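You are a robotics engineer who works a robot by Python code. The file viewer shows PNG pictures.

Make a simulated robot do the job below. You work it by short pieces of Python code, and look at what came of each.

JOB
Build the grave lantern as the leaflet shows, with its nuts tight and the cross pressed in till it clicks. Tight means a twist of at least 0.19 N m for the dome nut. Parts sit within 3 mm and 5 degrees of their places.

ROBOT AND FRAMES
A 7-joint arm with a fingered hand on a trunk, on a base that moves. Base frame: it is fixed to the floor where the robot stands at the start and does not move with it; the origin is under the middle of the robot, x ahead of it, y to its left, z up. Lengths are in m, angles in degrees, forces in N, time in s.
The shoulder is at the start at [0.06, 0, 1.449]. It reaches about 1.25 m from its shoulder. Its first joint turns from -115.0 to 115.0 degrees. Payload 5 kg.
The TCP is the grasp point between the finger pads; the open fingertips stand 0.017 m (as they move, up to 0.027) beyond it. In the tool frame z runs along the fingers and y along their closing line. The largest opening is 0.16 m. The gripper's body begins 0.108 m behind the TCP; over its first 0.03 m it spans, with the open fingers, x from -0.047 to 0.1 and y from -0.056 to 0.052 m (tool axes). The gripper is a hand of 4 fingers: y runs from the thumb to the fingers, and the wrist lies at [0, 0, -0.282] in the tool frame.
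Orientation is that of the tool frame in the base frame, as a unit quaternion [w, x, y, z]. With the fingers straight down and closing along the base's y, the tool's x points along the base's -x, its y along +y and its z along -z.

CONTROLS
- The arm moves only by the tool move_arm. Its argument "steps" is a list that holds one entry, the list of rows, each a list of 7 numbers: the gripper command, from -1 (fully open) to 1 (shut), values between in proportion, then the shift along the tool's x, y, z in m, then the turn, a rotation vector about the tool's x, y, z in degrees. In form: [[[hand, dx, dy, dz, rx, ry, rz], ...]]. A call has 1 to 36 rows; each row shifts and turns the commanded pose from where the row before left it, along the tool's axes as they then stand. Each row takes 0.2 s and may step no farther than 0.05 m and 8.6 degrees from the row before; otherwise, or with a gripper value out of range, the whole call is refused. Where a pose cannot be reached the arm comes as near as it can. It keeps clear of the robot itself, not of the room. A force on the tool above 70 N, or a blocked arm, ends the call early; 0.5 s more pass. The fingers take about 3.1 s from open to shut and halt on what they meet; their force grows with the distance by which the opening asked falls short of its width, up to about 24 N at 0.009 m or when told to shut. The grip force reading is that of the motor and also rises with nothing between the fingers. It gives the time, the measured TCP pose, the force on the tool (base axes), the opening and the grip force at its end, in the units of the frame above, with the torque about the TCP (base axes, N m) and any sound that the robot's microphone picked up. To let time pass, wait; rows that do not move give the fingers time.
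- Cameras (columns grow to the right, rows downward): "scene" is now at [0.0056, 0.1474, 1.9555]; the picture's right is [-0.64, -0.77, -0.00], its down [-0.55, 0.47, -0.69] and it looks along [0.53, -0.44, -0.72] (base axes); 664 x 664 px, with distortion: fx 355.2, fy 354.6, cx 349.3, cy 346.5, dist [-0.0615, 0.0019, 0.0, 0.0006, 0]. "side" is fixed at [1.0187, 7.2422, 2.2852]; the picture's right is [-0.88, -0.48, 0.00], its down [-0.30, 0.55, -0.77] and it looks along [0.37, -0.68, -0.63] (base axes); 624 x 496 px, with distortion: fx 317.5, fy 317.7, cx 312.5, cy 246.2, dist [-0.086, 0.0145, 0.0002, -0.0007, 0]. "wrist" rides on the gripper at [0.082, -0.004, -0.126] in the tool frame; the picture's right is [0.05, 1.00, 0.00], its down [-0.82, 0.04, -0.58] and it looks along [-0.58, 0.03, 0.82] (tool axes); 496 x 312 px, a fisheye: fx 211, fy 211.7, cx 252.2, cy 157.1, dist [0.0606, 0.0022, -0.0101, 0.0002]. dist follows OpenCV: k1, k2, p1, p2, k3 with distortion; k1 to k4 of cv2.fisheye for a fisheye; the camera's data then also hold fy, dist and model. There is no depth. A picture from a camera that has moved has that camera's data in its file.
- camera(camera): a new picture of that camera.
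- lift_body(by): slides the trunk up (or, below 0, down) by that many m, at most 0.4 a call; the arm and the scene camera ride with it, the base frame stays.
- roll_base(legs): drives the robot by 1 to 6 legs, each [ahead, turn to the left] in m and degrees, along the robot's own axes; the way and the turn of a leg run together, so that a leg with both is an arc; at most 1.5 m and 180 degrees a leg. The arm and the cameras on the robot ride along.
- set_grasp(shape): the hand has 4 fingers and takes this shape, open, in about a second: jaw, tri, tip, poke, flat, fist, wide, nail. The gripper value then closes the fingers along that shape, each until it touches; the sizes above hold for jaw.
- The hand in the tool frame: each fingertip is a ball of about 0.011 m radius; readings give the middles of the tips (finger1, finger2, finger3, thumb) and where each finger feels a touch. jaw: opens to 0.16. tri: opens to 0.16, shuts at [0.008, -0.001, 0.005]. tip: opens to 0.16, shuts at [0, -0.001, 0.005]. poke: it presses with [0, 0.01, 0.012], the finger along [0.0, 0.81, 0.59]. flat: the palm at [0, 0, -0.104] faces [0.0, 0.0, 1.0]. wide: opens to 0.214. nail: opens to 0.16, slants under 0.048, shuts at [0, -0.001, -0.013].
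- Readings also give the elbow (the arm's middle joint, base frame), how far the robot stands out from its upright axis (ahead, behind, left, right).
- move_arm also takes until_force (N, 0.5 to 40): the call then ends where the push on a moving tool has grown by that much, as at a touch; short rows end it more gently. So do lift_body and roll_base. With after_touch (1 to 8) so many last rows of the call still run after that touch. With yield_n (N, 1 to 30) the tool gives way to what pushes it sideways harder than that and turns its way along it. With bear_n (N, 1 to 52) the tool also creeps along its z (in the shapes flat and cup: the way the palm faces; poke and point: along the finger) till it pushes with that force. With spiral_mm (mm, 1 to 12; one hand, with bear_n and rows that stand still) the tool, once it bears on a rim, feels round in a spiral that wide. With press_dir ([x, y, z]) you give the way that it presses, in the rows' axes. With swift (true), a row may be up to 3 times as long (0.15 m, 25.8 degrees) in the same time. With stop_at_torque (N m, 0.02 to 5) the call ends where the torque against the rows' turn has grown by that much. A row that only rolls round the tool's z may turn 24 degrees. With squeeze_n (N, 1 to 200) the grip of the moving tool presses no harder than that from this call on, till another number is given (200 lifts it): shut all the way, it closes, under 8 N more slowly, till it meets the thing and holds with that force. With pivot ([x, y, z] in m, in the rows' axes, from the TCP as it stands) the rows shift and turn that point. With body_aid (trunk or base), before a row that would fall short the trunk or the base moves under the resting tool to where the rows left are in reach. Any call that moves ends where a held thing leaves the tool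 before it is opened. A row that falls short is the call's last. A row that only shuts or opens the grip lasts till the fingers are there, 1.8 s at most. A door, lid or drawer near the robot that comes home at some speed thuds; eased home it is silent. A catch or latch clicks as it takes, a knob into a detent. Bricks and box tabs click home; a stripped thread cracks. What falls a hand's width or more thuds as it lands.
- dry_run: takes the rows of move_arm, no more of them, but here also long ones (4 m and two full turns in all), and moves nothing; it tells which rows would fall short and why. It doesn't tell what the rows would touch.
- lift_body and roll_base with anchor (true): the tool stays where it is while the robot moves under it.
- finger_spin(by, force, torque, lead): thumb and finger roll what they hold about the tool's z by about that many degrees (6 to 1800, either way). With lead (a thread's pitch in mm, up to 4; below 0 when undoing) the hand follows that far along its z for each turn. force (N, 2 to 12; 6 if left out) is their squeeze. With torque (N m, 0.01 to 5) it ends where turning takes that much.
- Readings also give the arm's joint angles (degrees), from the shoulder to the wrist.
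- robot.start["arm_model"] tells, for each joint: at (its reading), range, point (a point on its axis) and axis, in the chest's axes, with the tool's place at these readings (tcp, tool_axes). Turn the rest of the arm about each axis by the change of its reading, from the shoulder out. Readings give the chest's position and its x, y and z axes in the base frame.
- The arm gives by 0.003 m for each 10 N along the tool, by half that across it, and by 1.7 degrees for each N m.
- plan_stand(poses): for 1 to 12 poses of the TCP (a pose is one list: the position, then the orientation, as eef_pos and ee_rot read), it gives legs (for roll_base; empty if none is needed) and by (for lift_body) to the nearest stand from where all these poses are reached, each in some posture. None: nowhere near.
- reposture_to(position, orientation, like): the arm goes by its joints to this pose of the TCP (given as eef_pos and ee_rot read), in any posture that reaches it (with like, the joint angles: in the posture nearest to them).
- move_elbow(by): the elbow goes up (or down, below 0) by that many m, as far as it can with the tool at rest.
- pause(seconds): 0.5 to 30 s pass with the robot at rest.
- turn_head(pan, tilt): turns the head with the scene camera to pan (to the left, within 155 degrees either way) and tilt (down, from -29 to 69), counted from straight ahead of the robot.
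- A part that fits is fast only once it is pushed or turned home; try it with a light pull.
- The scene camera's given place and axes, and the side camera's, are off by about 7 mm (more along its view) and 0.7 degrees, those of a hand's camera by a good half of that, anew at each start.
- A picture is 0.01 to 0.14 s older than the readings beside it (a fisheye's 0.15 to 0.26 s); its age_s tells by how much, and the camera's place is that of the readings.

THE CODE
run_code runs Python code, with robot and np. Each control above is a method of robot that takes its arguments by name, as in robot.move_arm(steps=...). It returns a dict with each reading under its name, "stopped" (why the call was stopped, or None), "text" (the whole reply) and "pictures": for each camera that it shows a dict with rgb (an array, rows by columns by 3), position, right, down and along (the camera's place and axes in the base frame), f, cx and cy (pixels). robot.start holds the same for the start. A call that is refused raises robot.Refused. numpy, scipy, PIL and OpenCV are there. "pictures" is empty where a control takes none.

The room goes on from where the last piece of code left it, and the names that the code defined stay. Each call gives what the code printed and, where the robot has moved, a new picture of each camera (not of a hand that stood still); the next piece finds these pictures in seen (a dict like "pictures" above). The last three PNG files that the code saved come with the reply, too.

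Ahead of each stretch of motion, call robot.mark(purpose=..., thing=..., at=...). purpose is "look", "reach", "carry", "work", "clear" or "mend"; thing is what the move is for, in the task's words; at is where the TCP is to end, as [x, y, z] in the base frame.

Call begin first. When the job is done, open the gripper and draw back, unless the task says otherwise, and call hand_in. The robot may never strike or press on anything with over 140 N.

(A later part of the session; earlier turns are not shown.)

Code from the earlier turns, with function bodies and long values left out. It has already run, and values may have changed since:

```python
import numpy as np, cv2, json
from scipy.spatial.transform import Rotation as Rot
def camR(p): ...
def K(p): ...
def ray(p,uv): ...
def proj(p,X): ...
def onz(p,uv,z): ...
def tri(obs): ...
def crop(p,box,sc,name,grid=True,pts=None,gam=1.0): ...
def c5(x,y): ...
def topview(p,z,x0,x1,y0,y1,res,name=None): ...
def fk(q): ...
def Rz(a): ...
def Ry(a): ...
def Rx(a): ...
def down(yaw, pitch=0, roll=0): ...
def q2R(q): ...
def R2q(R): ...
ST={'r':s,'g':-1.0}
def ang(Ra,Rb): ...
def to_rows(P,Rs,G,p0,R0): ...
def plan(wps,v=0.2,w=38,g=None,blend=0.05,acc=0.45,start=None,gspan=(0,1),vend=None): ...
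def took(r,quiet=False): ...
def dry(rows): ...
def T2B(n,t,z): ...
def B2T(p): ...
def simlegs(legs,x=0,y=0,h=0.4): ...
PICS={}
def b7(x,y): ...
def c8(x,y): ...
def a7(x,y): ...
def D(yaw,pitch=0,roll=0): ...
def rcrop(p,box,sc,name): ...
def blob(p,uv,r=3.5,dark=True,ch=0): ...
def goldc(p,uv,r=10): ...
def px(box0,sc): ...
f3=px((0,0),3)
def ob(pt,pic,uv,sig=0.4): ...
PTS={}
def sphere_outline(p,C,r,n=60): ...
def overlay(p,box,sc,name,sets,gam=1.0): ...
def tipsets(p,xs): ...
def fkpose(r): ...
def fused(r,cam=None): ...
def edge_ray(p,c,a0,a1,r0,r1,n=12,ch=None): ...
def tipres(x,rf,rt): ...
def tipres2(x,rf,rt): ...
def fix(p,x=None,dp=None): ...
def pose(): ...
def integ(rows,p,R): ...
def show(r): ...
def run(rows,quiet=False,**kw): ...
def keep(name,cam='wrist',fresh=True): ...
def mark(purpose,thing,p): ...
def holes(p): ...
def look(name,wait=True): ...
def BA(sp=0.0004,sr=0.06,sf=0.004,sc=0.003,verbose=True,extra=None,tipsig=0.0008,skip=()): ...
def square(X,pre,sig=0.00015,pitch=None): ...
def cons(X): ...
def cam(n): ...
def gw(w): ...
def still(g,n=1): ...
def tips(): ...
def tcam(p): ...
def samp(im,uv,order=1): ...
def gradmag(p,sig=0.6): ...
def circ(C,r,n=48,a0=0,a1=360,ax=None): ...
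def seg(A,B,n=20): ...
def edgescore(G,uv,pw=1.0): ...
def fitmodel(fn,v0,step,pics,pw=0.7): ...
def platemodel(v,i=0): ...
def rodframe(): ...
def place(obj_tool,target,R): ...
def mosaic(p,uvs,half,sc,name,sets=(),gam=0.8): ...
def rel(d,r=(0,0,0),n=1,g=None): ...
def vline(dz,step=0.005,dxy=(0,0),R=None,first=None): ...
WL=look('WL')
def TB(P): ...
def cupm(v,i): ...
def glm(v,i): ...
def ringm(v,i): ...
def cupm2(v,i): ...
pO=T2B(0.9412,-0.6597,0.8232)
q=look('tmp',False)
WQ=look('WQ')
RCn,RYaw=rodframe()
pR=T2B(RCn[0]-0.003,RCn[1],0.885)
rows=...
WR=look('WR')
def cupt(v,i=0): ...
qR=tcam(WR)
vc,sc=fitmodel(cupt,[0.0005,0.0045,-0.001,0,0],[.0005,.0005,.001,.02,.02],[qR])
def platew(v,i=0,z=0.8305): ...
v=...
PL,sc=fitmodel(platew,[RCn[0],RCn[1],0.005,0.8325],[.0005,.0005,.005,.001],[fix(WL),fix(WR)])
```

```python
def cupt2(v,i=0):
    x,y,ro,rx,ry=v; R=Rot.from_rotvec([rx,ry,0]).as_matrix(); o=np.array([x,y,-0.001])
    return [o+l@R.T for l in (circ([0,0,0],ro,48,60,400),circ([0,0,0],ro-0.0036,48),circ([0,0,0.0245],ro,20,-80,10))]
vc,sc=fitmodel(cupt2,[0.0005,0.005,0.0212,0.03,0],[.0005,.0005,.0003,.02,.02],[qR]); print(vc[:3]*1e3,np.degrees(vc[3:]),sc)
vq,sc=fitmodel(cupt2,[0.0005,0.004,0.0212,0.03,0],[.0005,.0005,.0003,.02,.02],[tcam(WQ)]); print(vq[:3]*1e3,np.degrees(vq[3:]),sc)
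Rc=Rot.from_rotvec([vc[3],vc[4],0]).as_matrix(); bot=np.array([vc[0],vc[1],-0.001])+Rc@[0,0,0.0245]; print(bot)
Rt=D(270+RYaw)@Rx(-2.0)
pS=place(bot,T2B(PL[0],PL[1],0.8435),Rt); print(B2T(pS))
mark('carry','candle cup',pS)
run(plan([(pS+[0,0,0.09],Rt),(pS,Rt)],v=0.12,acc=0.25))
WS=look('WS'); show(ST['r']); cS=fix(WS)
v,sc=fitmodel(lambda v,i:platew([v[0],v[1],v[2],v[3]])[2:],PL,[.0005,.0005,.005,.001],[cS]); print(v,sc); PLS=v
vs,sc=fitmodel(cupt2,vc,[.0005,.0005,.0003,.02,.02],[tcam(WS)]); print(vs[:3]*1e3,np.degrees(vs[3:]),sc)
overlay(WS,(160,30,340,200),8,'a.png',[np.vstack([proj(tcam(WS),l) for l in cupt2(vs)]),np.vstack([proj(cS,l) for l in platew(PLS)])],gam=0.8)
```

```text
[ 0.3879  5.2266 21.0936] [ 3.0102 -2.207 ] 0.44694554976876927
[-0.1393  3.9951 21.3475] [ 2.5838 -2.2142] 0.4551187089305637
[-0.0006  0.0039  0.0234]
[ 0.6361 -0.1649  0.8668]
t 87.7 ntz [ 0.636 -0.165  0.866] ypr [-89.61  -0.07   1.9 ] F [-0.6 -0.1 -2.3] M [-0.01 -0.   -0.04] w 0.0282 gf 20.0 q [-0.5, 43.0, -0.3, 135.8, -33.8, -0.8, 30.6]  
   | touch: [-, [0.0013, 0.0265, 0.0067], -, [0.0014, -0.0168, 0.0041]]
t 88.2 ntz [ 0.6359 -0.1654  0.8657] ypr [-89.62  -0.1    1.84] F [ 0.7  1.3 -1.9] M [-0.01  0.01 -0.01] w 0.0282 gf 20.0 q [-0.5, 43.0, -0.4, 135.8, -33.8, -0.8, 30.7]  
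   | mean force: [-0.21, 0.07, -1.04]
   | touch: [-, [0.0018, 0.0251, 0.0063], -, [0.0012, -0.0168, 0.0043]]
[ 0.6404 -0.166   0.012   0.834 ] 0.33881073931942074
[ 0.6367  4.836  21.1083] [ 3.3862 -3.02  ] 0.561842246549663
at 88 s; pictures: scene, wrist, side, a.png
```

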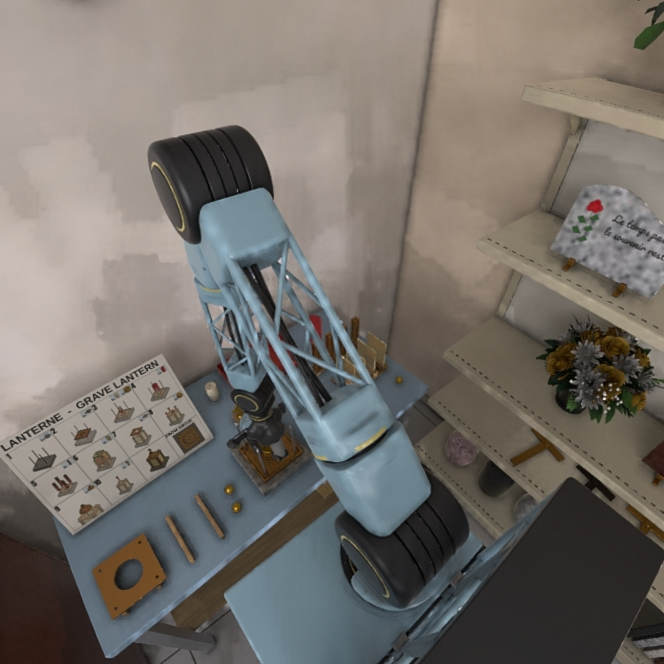

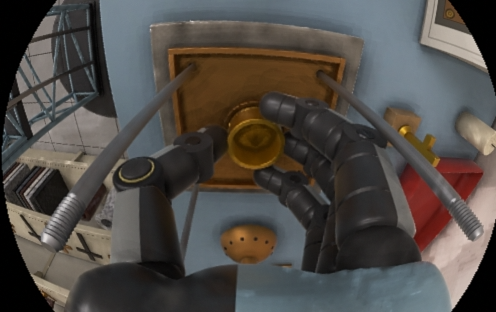

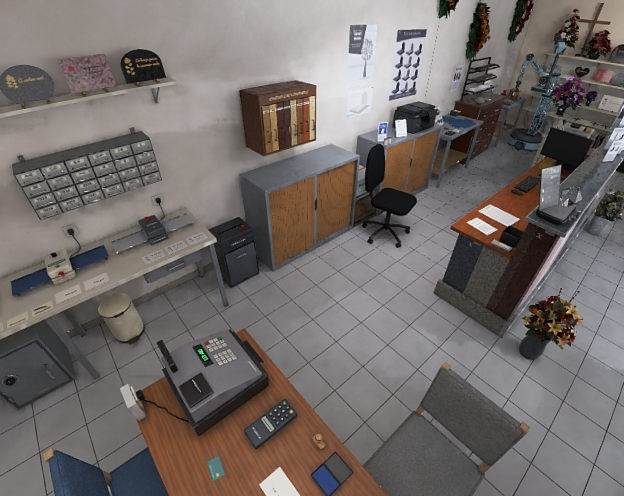

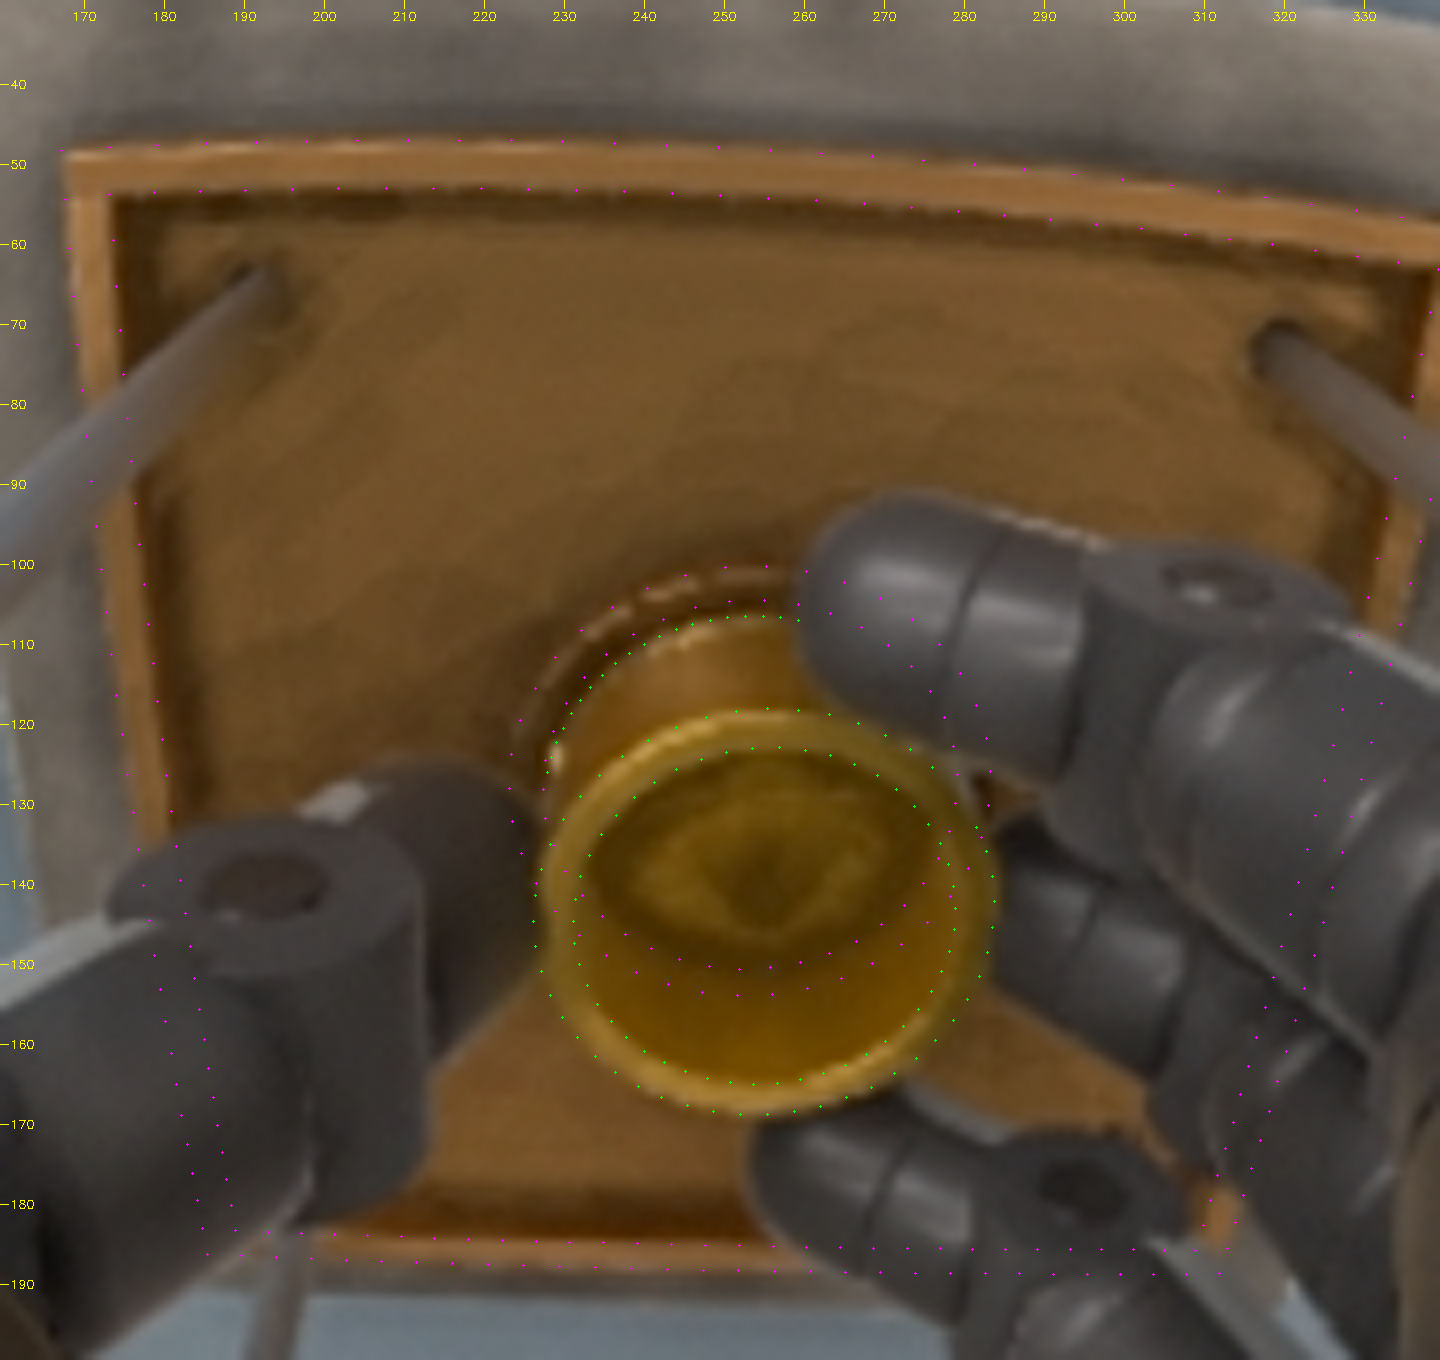

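```python
Rc=Rot.from_rotvec([vs[3],vs[4],0]).as_matrix(); bot=np.array([vs[0],vs[1],-0.001])+Rc@[0,0,0.0245]
bw=B2T(WS['tp']+WS['tR']@bot); print(bw,PLS)
dxy=PLS[:2]-bw[:2]; print(dxy)
mark('carry','candle cup',WS['tp']+[0,0,-0.009])
run(vline(-0.013,0.0015,dxy=dxy),until_force=4)
WT=look('WT'); show(ST['r']); cT=fix(WT)
vt,sc=fitmodel(cupt2,vs,[.0005,.0005,.0003,.02,.02],[tcam(WT)]); print(vt[:3]*1e3,np.degrees(vt[3:]),sc)
Rc=Rot.from_rotvec([vt[3],vt[4],0]).as_matrix(); print(B2T(WT['tp']+WT['tR']@(np.array([vt[0],vt[1],-0.001])+Rc@[0,0,0.0245])))
crop(WT,(190,80,320,190),10,'a.png',gam=0.7)
```

```text
[ 0.64   -0.166   0.8424] [ 0.6404 -0.166   0.012   0.834 ]
[ 0.0004 -0.    ]
t 89.6 ntz [ 0.6373 -0.1651  0.8634] ypr [-89.65  -0.13   1.97] F [-0.3 -0.4  0.9] M [ 0.02 -0.06  0.03] w 0.0282 gf 19.7 q [-0.6, 43.4, -0.6, 135.6, -33.7, -1.2, 30.6] STOP stopped in row 5: the force on the tool changed by as much as was asked; the commanded pose now lies on the row's line, as far along as the tool got
   | touch: [-, [0.0012, 0.026, 0.0074], -, [0.0009, -0.0166, 0.0038]]
   | stopped in row 5: the force on the tool changed by as much as was asked; the commanded pose now lies on the row's line, as far along as the tool got
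t 90.1 ntz [ 0.6373 -0.165   0.8634] ypr [-89.66  -0.14   1.98] F [-0.1  0.3  1.4] M [-0.01 -0.06 -0.01] w 0.0282 gf 20.2 q [-0.6, 43.4, -0.6, 135.6, -33.7, -1.2, 30.6]  
   | mean force: [-0.21, -0.27, 0.86]
   | touch: [-, [0.0009, 0.0267, 0.0072], -, [0.001, -0.0171, 0.0038]]
[ 0.3898  4.2929 21.091 ] [ 1.984  -2.4166] 0.5308642482842333
[ 0.6415 -0.1656  0.8401]
at 90 s; pictures: scene, wrist, side, a.png
```

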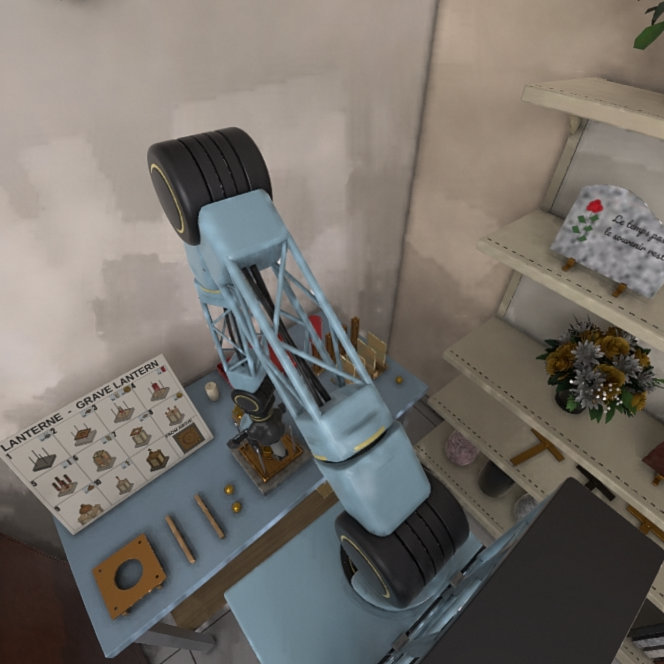

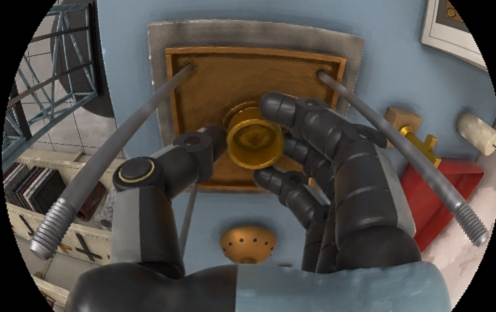

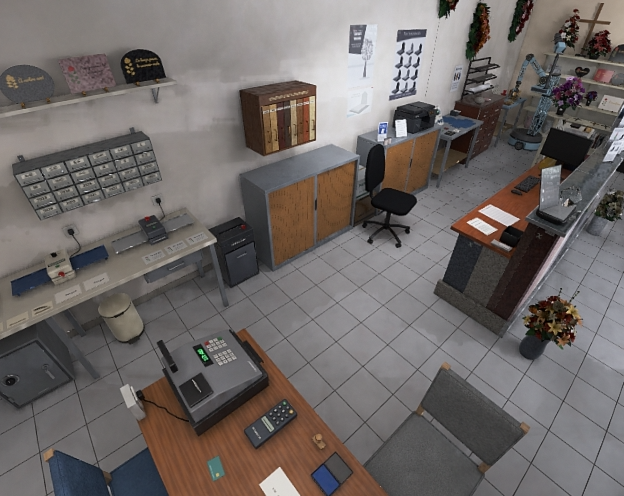

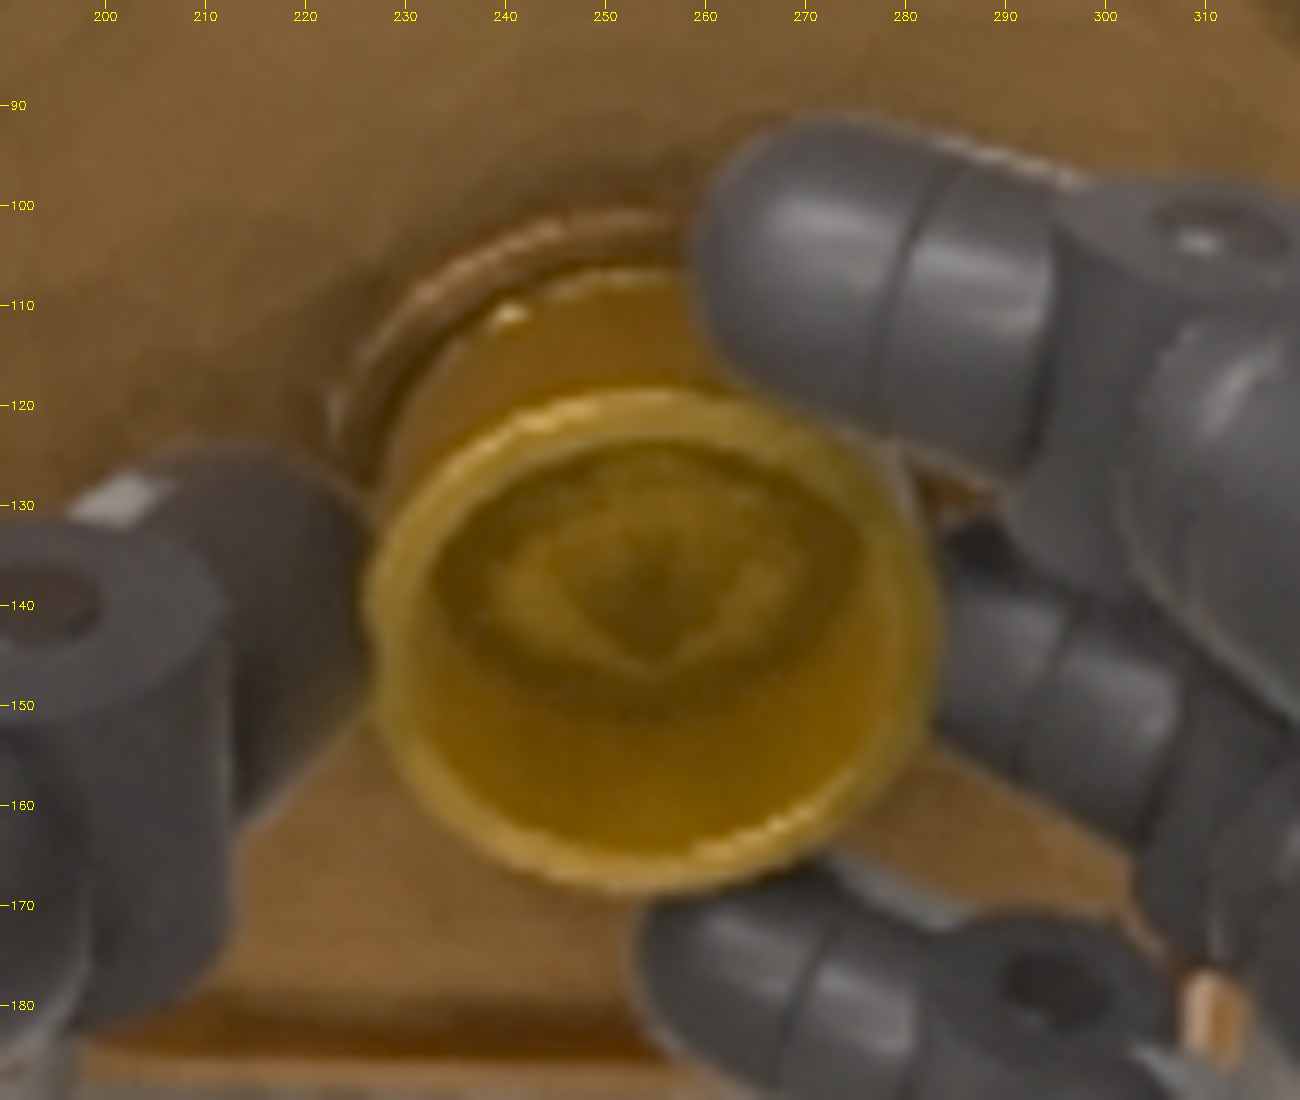

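```python
mark('carry','candle cup',WT['tp']+[0,0,-0.005])
run(rel([-0.0003,-0.0013,0],n=2)+still(ST['g'],6),bear_n=3)
WU=look('WU'); show(ST['r'])
vt,sc=fitmodel(cupt2,vt,[.0005,.0005,.0003,.02,.02],[tcam(WU)]); print(vt[:3]*1e3,np.degrees(vt[3:]),sc)
Rc=Rot.from_rotvec([vt[3],vt[4],0]).as_matrix(); print(B2T(WU['tp']+WU['tR']@(np.array([vt[0],vt[1],-0.001])+Rc@[0,0,0.0245])))
crop(WU,(190,80,320,190),10,'a.png',gam=0.7)
```

```text
t 92.2 ntz [ 0.6369 -0.1652  0.8582] ypr [-89.67  -0.11   1.85] F [-0.4  1.  -0.9] M [-0.02 -0.01  0.  ] w 0.0282 gf 20.1 q [-1.1, 44.0, -1.0, 135.5, -33.6, -1.7, 30.5]  
   | mean force: [-0.16, -0.1, -1.19]
   | touch: [-, [0.0004, 0.026, 0.0068], -, [0.0014, -0.0165, 0.004]]
t 92.7 ntz [ 0.637  -0.1654  0.8581] ypr [-89.65  -0.1    1.86] F [ 0.1  0.1 -1.5] M [-0.   -0.05  0.02] w 0.0282 gf 20.6 q [-1.0, 44.0, -1.0, 135.4, -33.6, -1.6, 30.5]  
   | mean force: [0.16, -0.04, -1.1]
   | touch: [-, [0.0013, 0.0264, 0.0069], -, [0.0016, -0.017, 0.0042]]
[ 0.5956  4.3431 21.0442] [ 2.1016 -3.7849] 0.4342241299500946
[ 0.6412 -0.1664  0.8348]
at 93 s; pictures: scene, wrist, side, a.png
```

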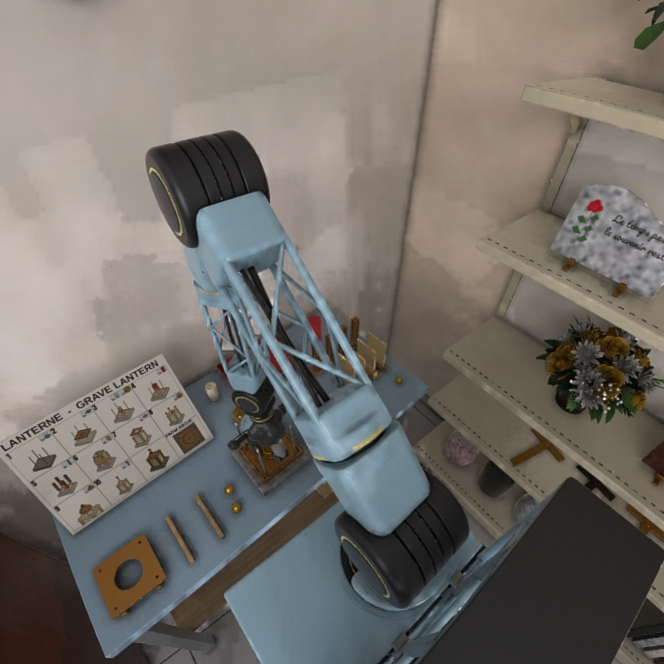

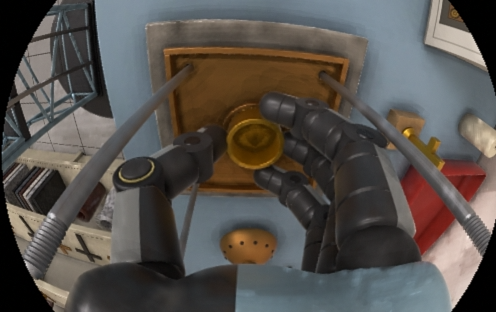

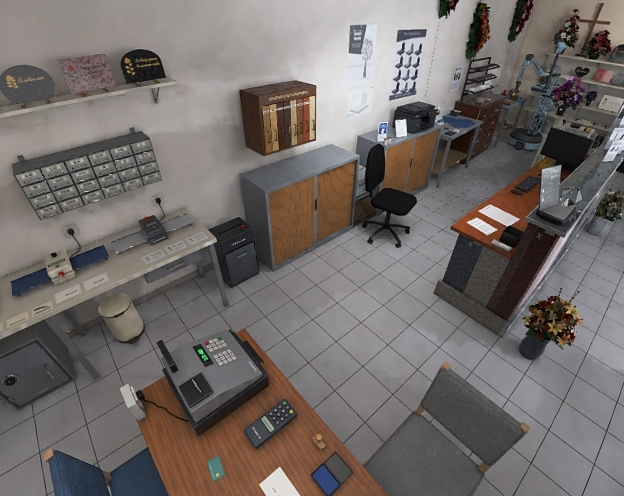

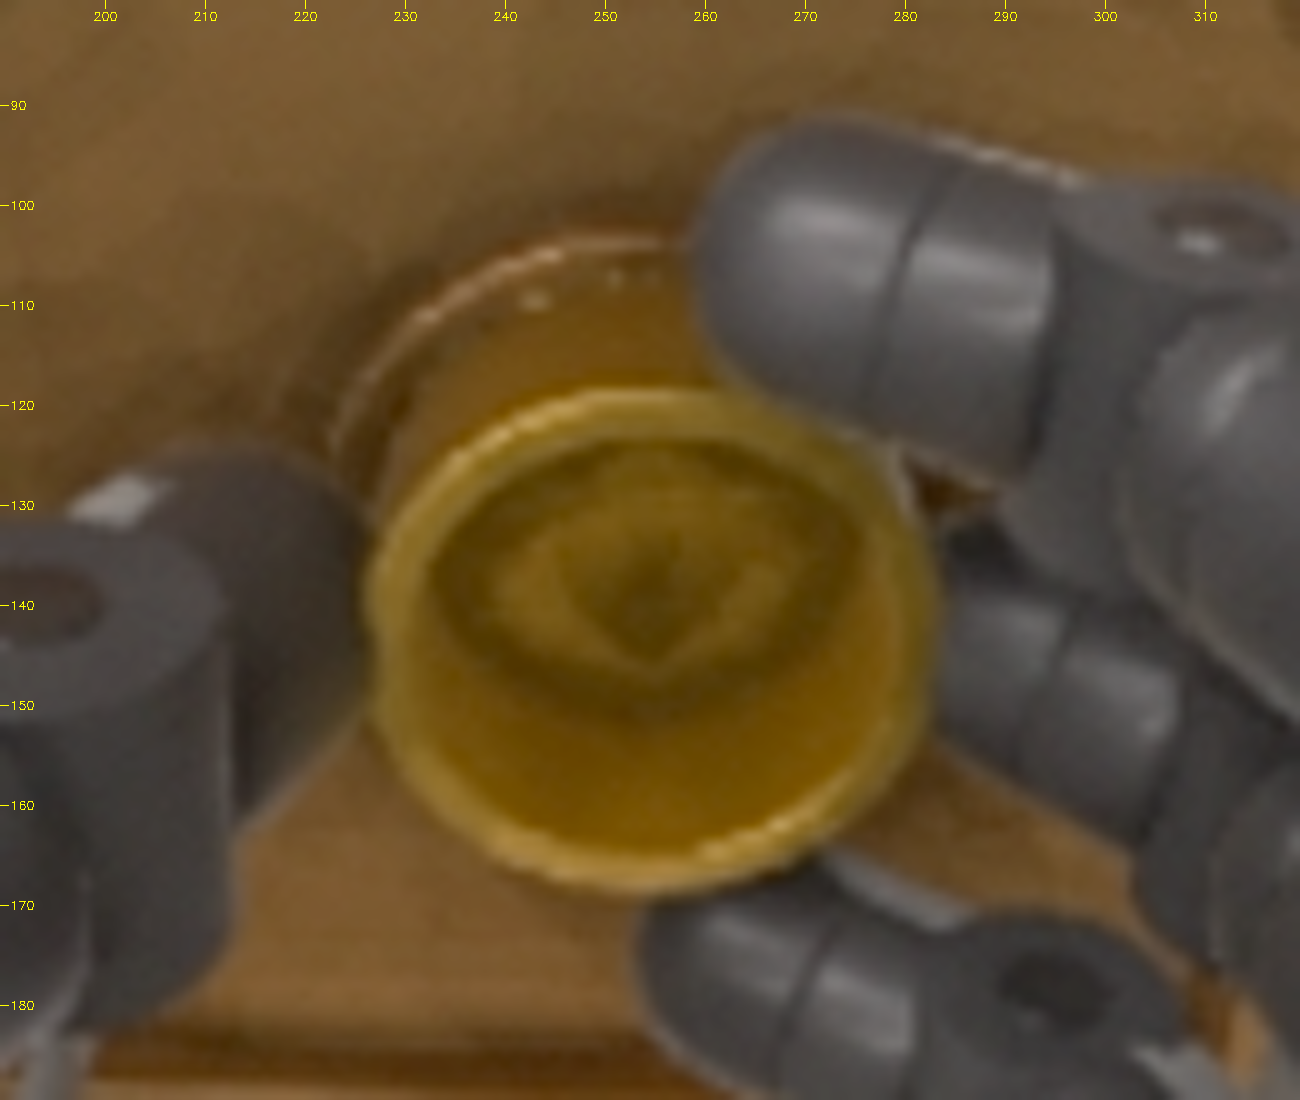

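```python
run(vline(-0.004,0.001),until_force=4)
p0,R0=pose()
mark('clear','candle cup',[p0[0],p0[1],1.01])
run(still(gw(0.058)))
p0,R0=pose()
run(plan([(p0+[0,0,0.04],None),(T2B(0.6407,-0.165,1.012),D(270.3))],v=0.15,acc=0.3,g=gw(0.062)))
WV=look('WV'); cV=fix(WV)
v,sc=fitmodel(cupm2,[PL[0],PL[1],0.858],[.0005,.0005,.001],[cV]); print(v,sc)
crop(WV,(190,0,496,180),5,'a.png',gam=0.8); crop(WL,(330,0,496,180),7,'b.png',gam=0.8); crop(WS,(380,0,496,180),7,'c.png',gam=0.8)
```

```text
t 94.0 ntz [ 0.6379 -0.165   0.8577] ypr [-89.64  -0.11   1.85] F [ 0.4  0.3 -0.9] M [0.01 0.01 0.01] w 0.0282 gf 19.8 q [-1.1, 44.1, -1.0, 135.4, -33.5, -1.7, 30.5] STOP stopped in row 4: the force on the tool changed by as much as was asked; the commanded pose now lies on the row's line, as far along as the tool got
   | touch: [-, [0.0013, 0.0258, 0.0077], -, [0.0008, -0.0166, 0.0043]]
   | stopped in row 4: the force on the tool changed by as much as was asked; the commanded pose now lies on the row's line, as far along as the tool got
t 95.7 ntz [ 0.6359 -0.1649  0.8571] ypr [-89.66  -0.1    1.84] F [ 0.5  0.2 -0.4] M [-0.02  0.03  0.02] w 0.0588 gf 0.1 q [-1.3, 44.2, -1.2, 135.5, -33.4, -1.9, 30.5]  
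   | mean force: [-0.03, -0.21, 0.27]
t 98.0 ntz [ 0.6408 -0.165   1.0116] ypr [-89.63   0.02  -0.06] F [-0.2 -0.4  0.1] M [0.03 0.01 0.02] w 0.0612 gf 0.1 q [18.7, 25.2, 21.4, 136.2, -24.6, 22.0, 20.4]  
[ 0.6405 -0.1642  0.858 ] 0.6617233389246437
at 99 s; pictures: scene, wrist, side, a.png, b.png, c.png
```

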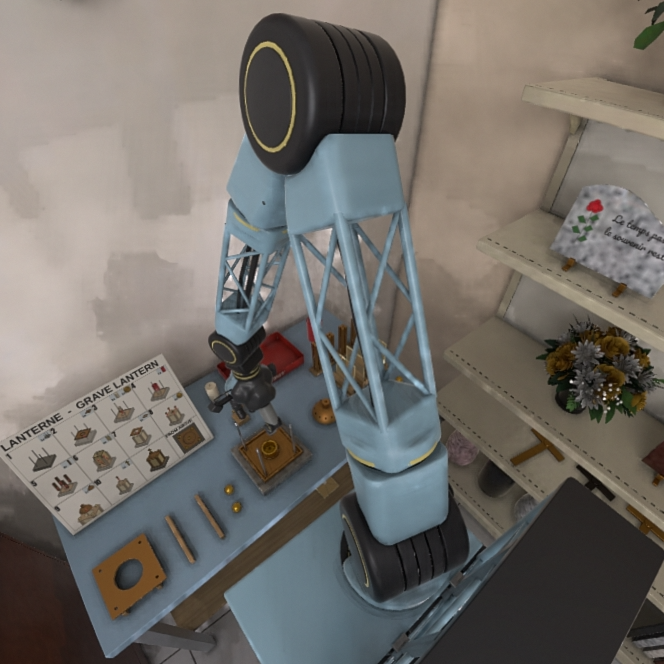

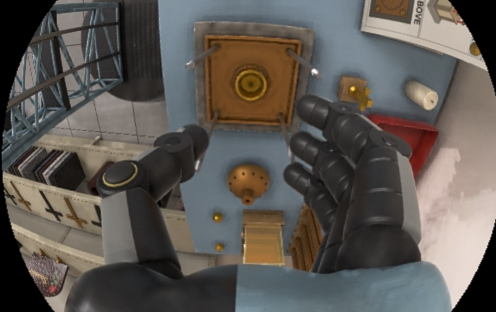

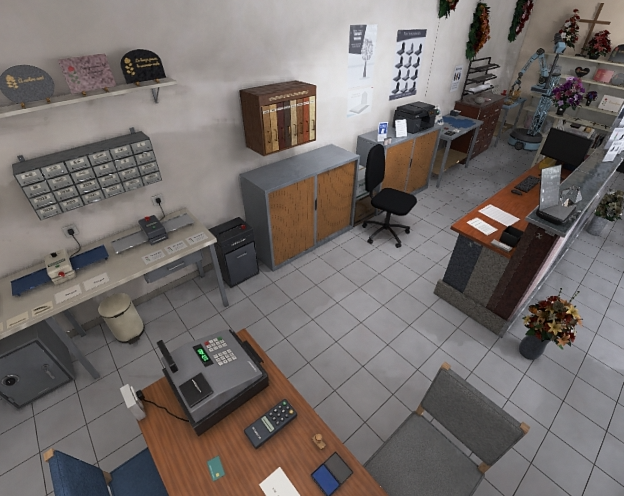

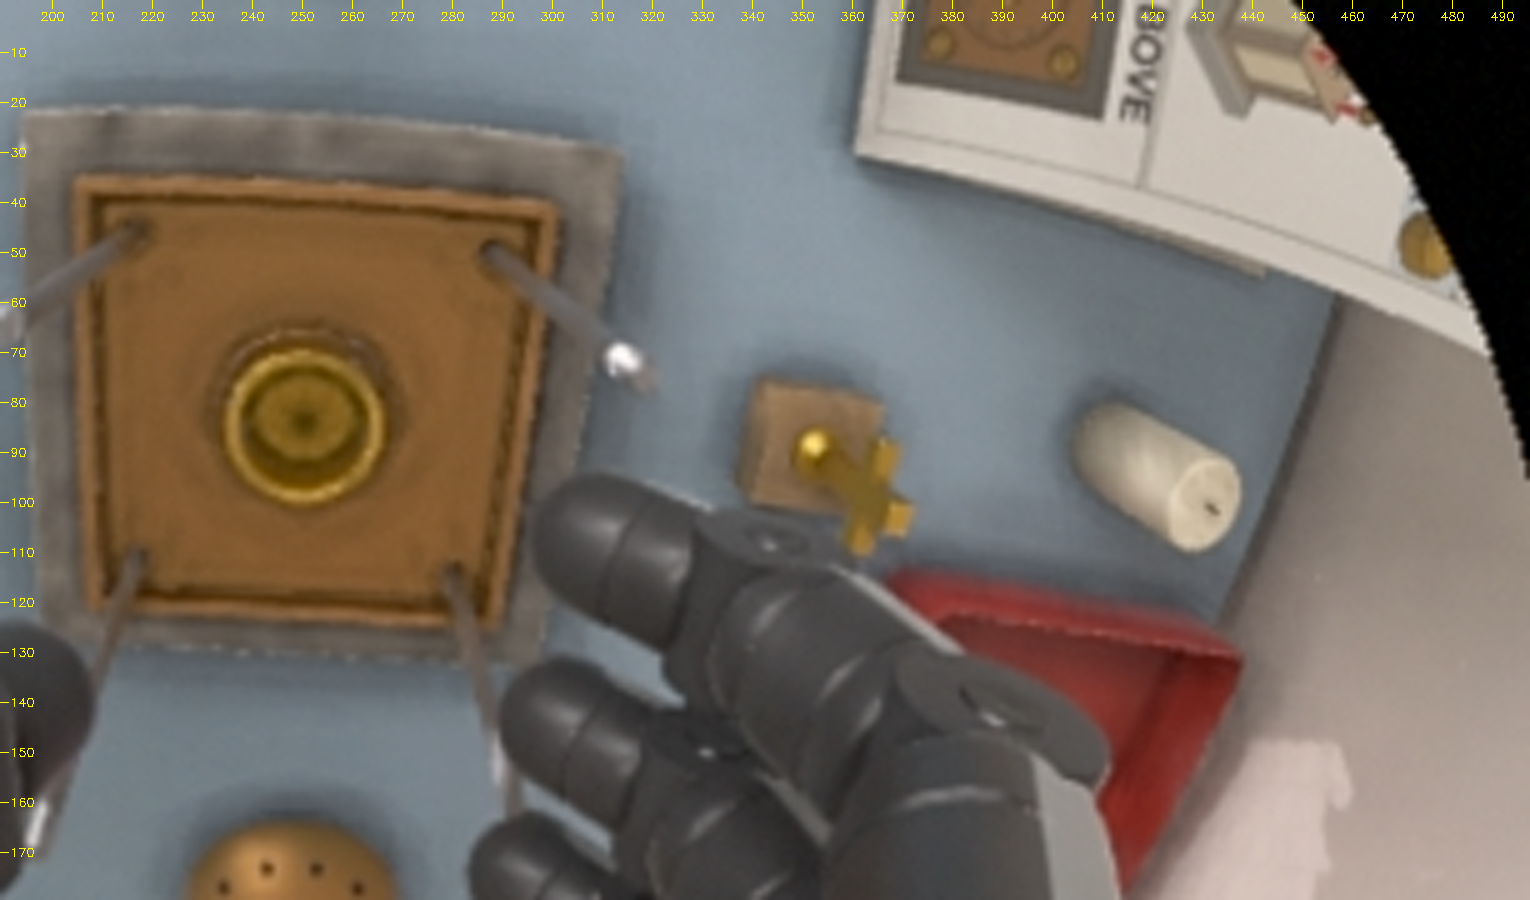

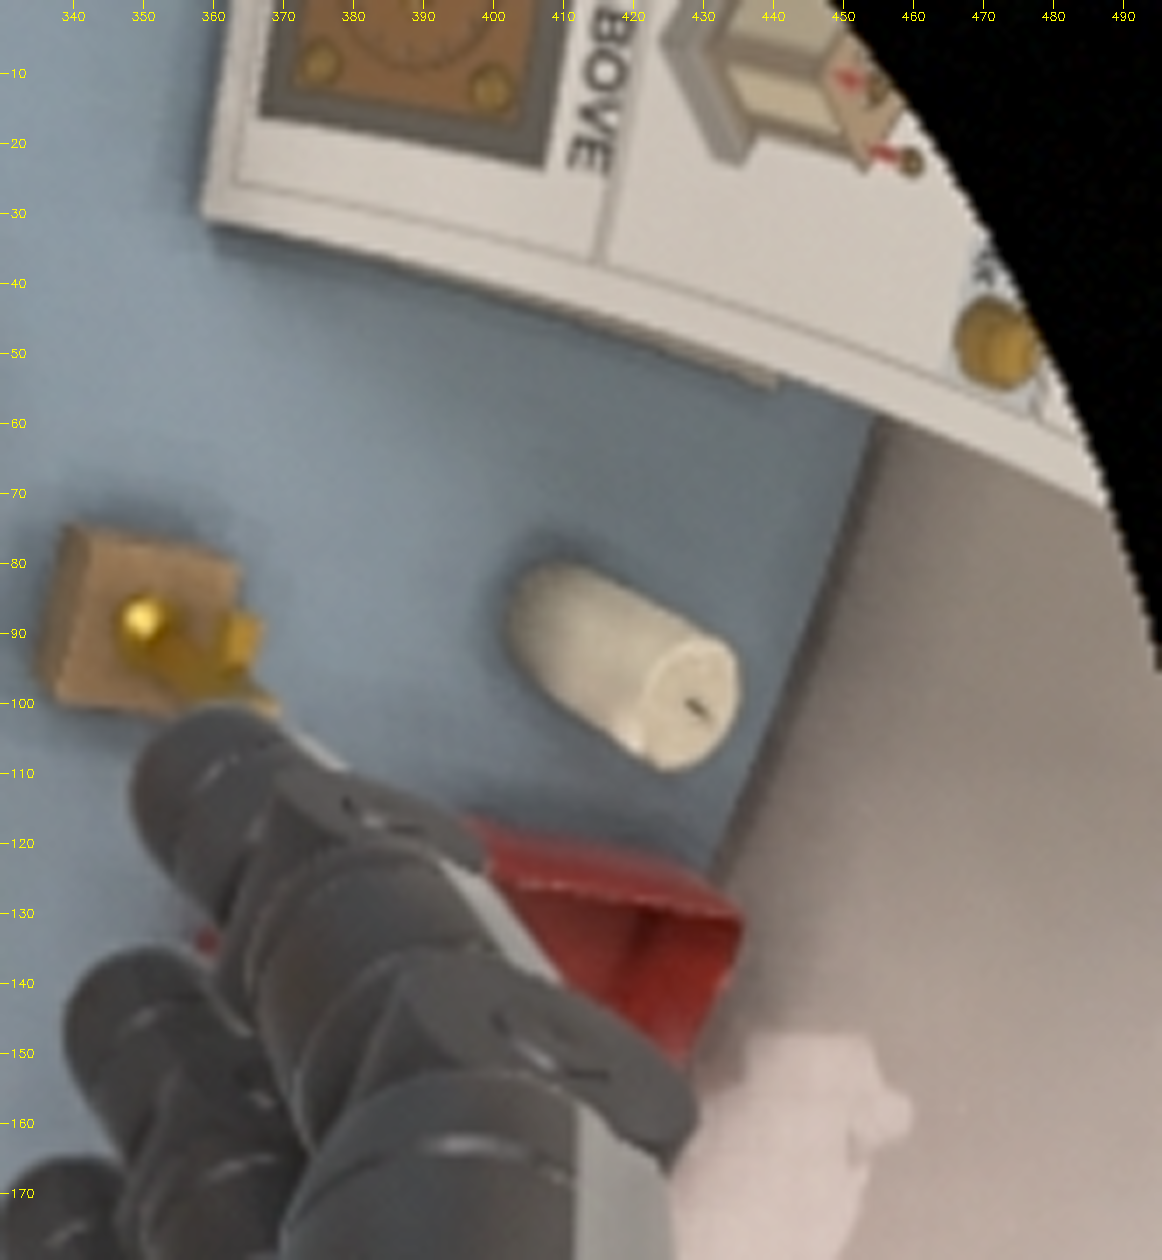

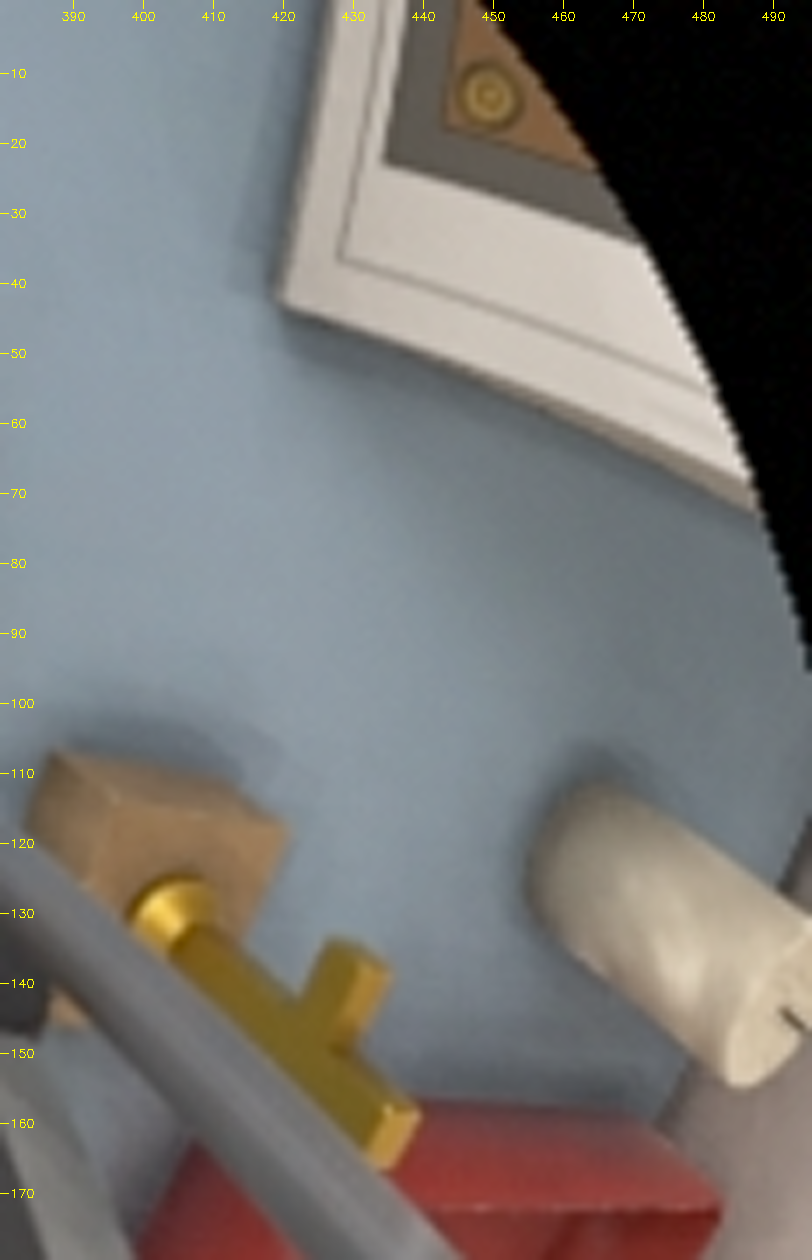

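```python
gL=px((330,0),7); gS=px((380,0),7); gV=px((190,0),5)
ob('wick','WL',gL(688,702),0.6); ob('wick','WS',gS(783,1011),0.7); ob('wick','WV',gV(1207,504),0.6); ob('wick','WA',(93.3,167.7),0.8)
ob('leafBR','WL',gL(201,215),0.5); ob('leafBR','WS',gS(279,302),0.5); ob('leafBR','WV',gV(856,154),0.5)
ob('leafTR','WC',f3(1453,611),0.8); ob('leafTR','WA',(54,270.5),1.0)
ob('crosstop','WS',gS(393,1134),0.6); ob('crosstop','WV',gV(899,517),0.6)
ob('crossL','WS',gS(368,1003),1.0); ob('crossL','WV',gV(887,459),1.0)
BA(verbose=['wick','leaf','cross','rod'],extra=cons)
w=B2T(PTS['wick'])
def candm(v,i):
    n,t,z,r=v; return [TB(circ([n,t,z],r,40)),TB(circ([n,t,0.80],r,20,110,250))]
CA,sc=fitmodel(candm,[w[0],w[1],w[2],0.017],[.001,.001,.001,.0005],[cam('WL'),cam('WV'),fix(WR)]); print(CA,sc)
print(B2T(onz(cam('WV'),[gV(1340,295),gV(1215,620),gV(1265,277)],0.80)))
```

```text
cost 44.3 n 270 cal mm [ 0.56  1.87 -6.09] +- [0.39 0.46 0.48] deg [ 0.04  0.1  -0.55] +- [0.16 0.15 0.11] f,c [ 0.0023 -0.0017 -0.0004] [0.0022 0.0027 0.0025]
WA [-0.27 -1.37 -0.31] [-0.01 -0.31 -0.51]
WB [ 0.42 -0.11  0.1 ] [-0.   -0.07 -0.64]
WC [0.07 0.14 0.94] [0.1  0.17 0.02]
WD [-1.46 -3.74  0.59] [-0.52  0.23 -0.06]
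WE [ 0.81  0.12 -0.2 ] [ 0.19 -0.31 -0.18]
WF [ 0.1  -0.06  0.02] [-0.01 -0.01  0.  ]
WH [ 0.1   0.08 -0.02] [ 0.01 -0.    0.01]
WK [-0.05 -0.02 -0.06] [-0.    0.   -0.01]
WL [-0.08  0.2  -0.11] [ 0.02 -0.01  0.04]
WM [-0.12 -0.21  0.2 ] [-0.02  0.01  0.  ]
WN [ 0.07  0.1  -0.06] [ 0.  0. -0.]
WS [0.05 0.16 0.03] [ 0.   -0.    0.01]
WV [-0.06 -0.06 -0.05] [-0.    0.01 -0.  ]
rodBL [ 0.6905 -0.1147  0.9799] [0.3 0.5 0.6] {'WA': (-0.3, 0.6), 'WB': (-0.2, -0.4), 'WC': (0.1, -0.1), 'WH': (0.3, 0.1), 'WL': (-0.4, 0.1)}
rodBR [ 0.691  -0.2147  0.98  ] [0.4 0.6 0.6] {'WA': (0.1, -0.1), 'WB': (0.3, 0.1), 'WC': (-0.0, -0.5), 'WH': (0.2, -0.4), 'WL': (0.2, -0.0)}
rodFR [ 0.591  -0.2152  0.9799] [0.4 0.6 0.6] {'WA': (0.1, -0.3), 'WB': (-0.2, 0.1), 'WC': (-0.1, 0.5), 'WH': (-0.3, -0.1), 'WL': (-0.1, 0.2)}
rodFL [ 0.5905 -0.1152  0.9799] [0.4 0.4 0.6] {'WB': (0.2, -0.3), 'WC': (-0.2, 0.1), 'WH': (-0.2, 0.1), 'WL': (-0.2, -0.3)}
leafBR [ 0.8069 -0.0677  0.8046] [1.  0.7 1.6] {'WC': (-0.1, -0.2), 'WD': (0.1, -0.2), 'WL': (-0.1, 0.3), 'WS': (0.2, -0.1), 'WV': (-0.1, 0.0)}
wick [ 0.9423 -0.1441  0.8623] [1.9 1.1 1.6] {'WL': (0.1, 0.2), 'WS': (0.1, -0.3), 'WV': (-0.2, 0.0), 'WA': (-0.1, 0.2)}
leafTR [ 0.9553 -0.0625  1.0649] [2.1 1.6 1.5] {'WC': (0.0, 0.0), 'WA': (0.1, -0.1)}
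crosstop [ 0.8094 -0.1639  0.8793] [1.7 1.6 1.9] {'WS': (-0.0, 0.0), 'WV': (0.0, -0.1)}
crossL [ 0.8077 -0.1515  0.8664] [2.9 2.4 3.2] {'WS': (0.1, -0.1), 'WV': (-0.1, 0.2)}
[ 0.9393 -0.1436  0.8649  0.0173] 0.3414666882303954
[[ 1.0487 -0.0553  0.8   ]
 [ 1.0449 -0.207   0.8   ]
 [ 1.0007 -0.0618  0.8   ]]
at 99 s; pictures: none, as the robot has not moved
```

```python
qV=tcam(WV)
def onx(q,uv,x):
    d=ray(q,uv); t=(x-q['position'][0])/d[:,0]; return q['position']+d*t[:,None]
print('thumb',onx(qV,[(98,180),(105,255),(153,143)],0.013),onx(qV,[(98,180)],0.0))
print('finger1',onx(qV,[(412,150),(418,235),(362,113)],0.043),onx(qV,[(412,150)],0.03))
pW=T2B(0.94,-0.146,0.915)
rows=plan([(T2B(0.76,-0.19,1.03),D(200)),(T2B(0.91,-0.19,1.0),D(112)),(pW,D(108))],v=0.2,w=40,acc=0.35,blend=0.05,g=gw(0.055))
print(len(rows),robot.dry_run(steps=[rows+rel([0,0,0.06])])['text'])
```

```text
thumb [[ 0.013  -0.0795 -0.0617]
 [ 0.013  -0.0529 -0.1014]
 [ 0.013  -0.0612 -0.0238]] [[ 0.     -0.094  -0.0485]]
finger1 [[ 0.043   0.0724 -0.0646]
 [ 0.043   0.0437 -0.108 ]
 [ 0.043   0.0628 -0.0275]] [[ 0.03    0.0972 -0.0423]]
26 every row is in reach
fingertips at the last pose, as now bent (base frame): [[0.811, -0.455, 0.85], [0.811, -0.425, 0.85], [0.811, -0.395, 0.85], [0.895, -0.425, 0.853]]
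at 99 s; pictures: scene, wrist, side
```

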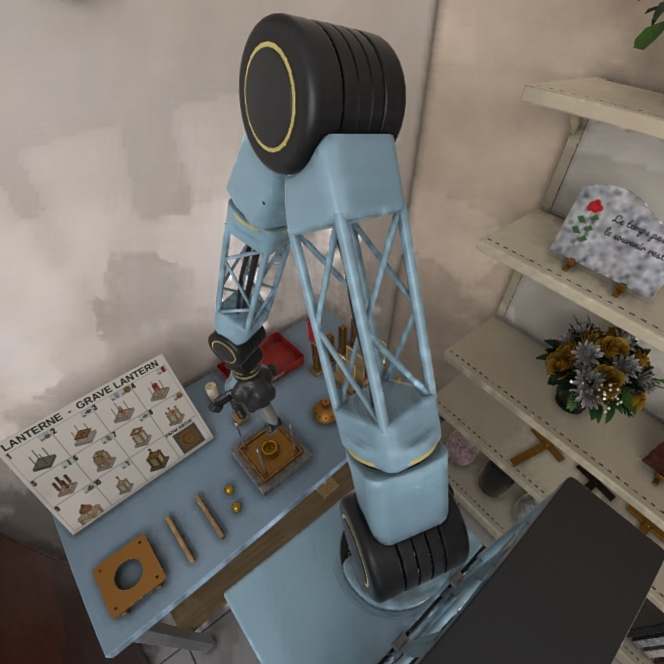

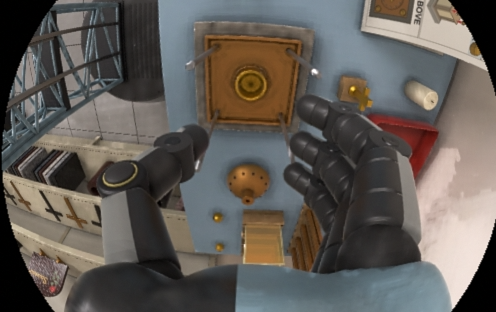

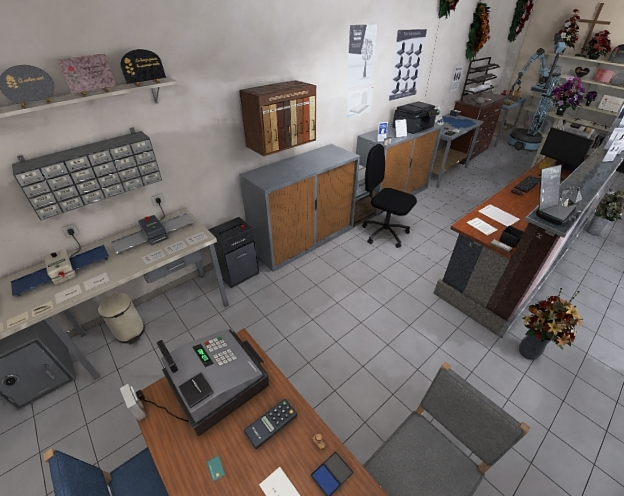

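```python
mark('reach','candle',pW)
run(rows); WW=look('WW'); cW=fix(WW)
def candm2(v,i):
    n,t,z,r=v; return [TB(circ([n,t,z],r,40)),TB(circ([n,t,0.80],r,20,*([230,340] if i==0 else [110,250])))]
v,sc=fitmodel(candm2,CA,[.001,.001,.001,.0005],[cW,cam('WV')]); print(v,sc); CA=v
overlay(WW,(150,30,350,190),7,'a.png',[np.vstack([proj(cW,l) for l in candm2(v,0)])],gam=0.8)
```

```text
t 104.2 ntz [ 0.9411 -0.1477  0.9166] ypr [107.92  -0.23  -0.05] F [-0.1 -0.3  0.7] M [-0.01  0.01  0.01] w 0.0551 gf 0.1 q [-13.9, 54.0, -16.3, 89.8, 20.8, 39.1, 146.8]  
[ 0.9433 -0.1441  0.8613  0.0171] 0.33519779091947055
at 105 s; pictures: scene, wrist, side, a.png
```

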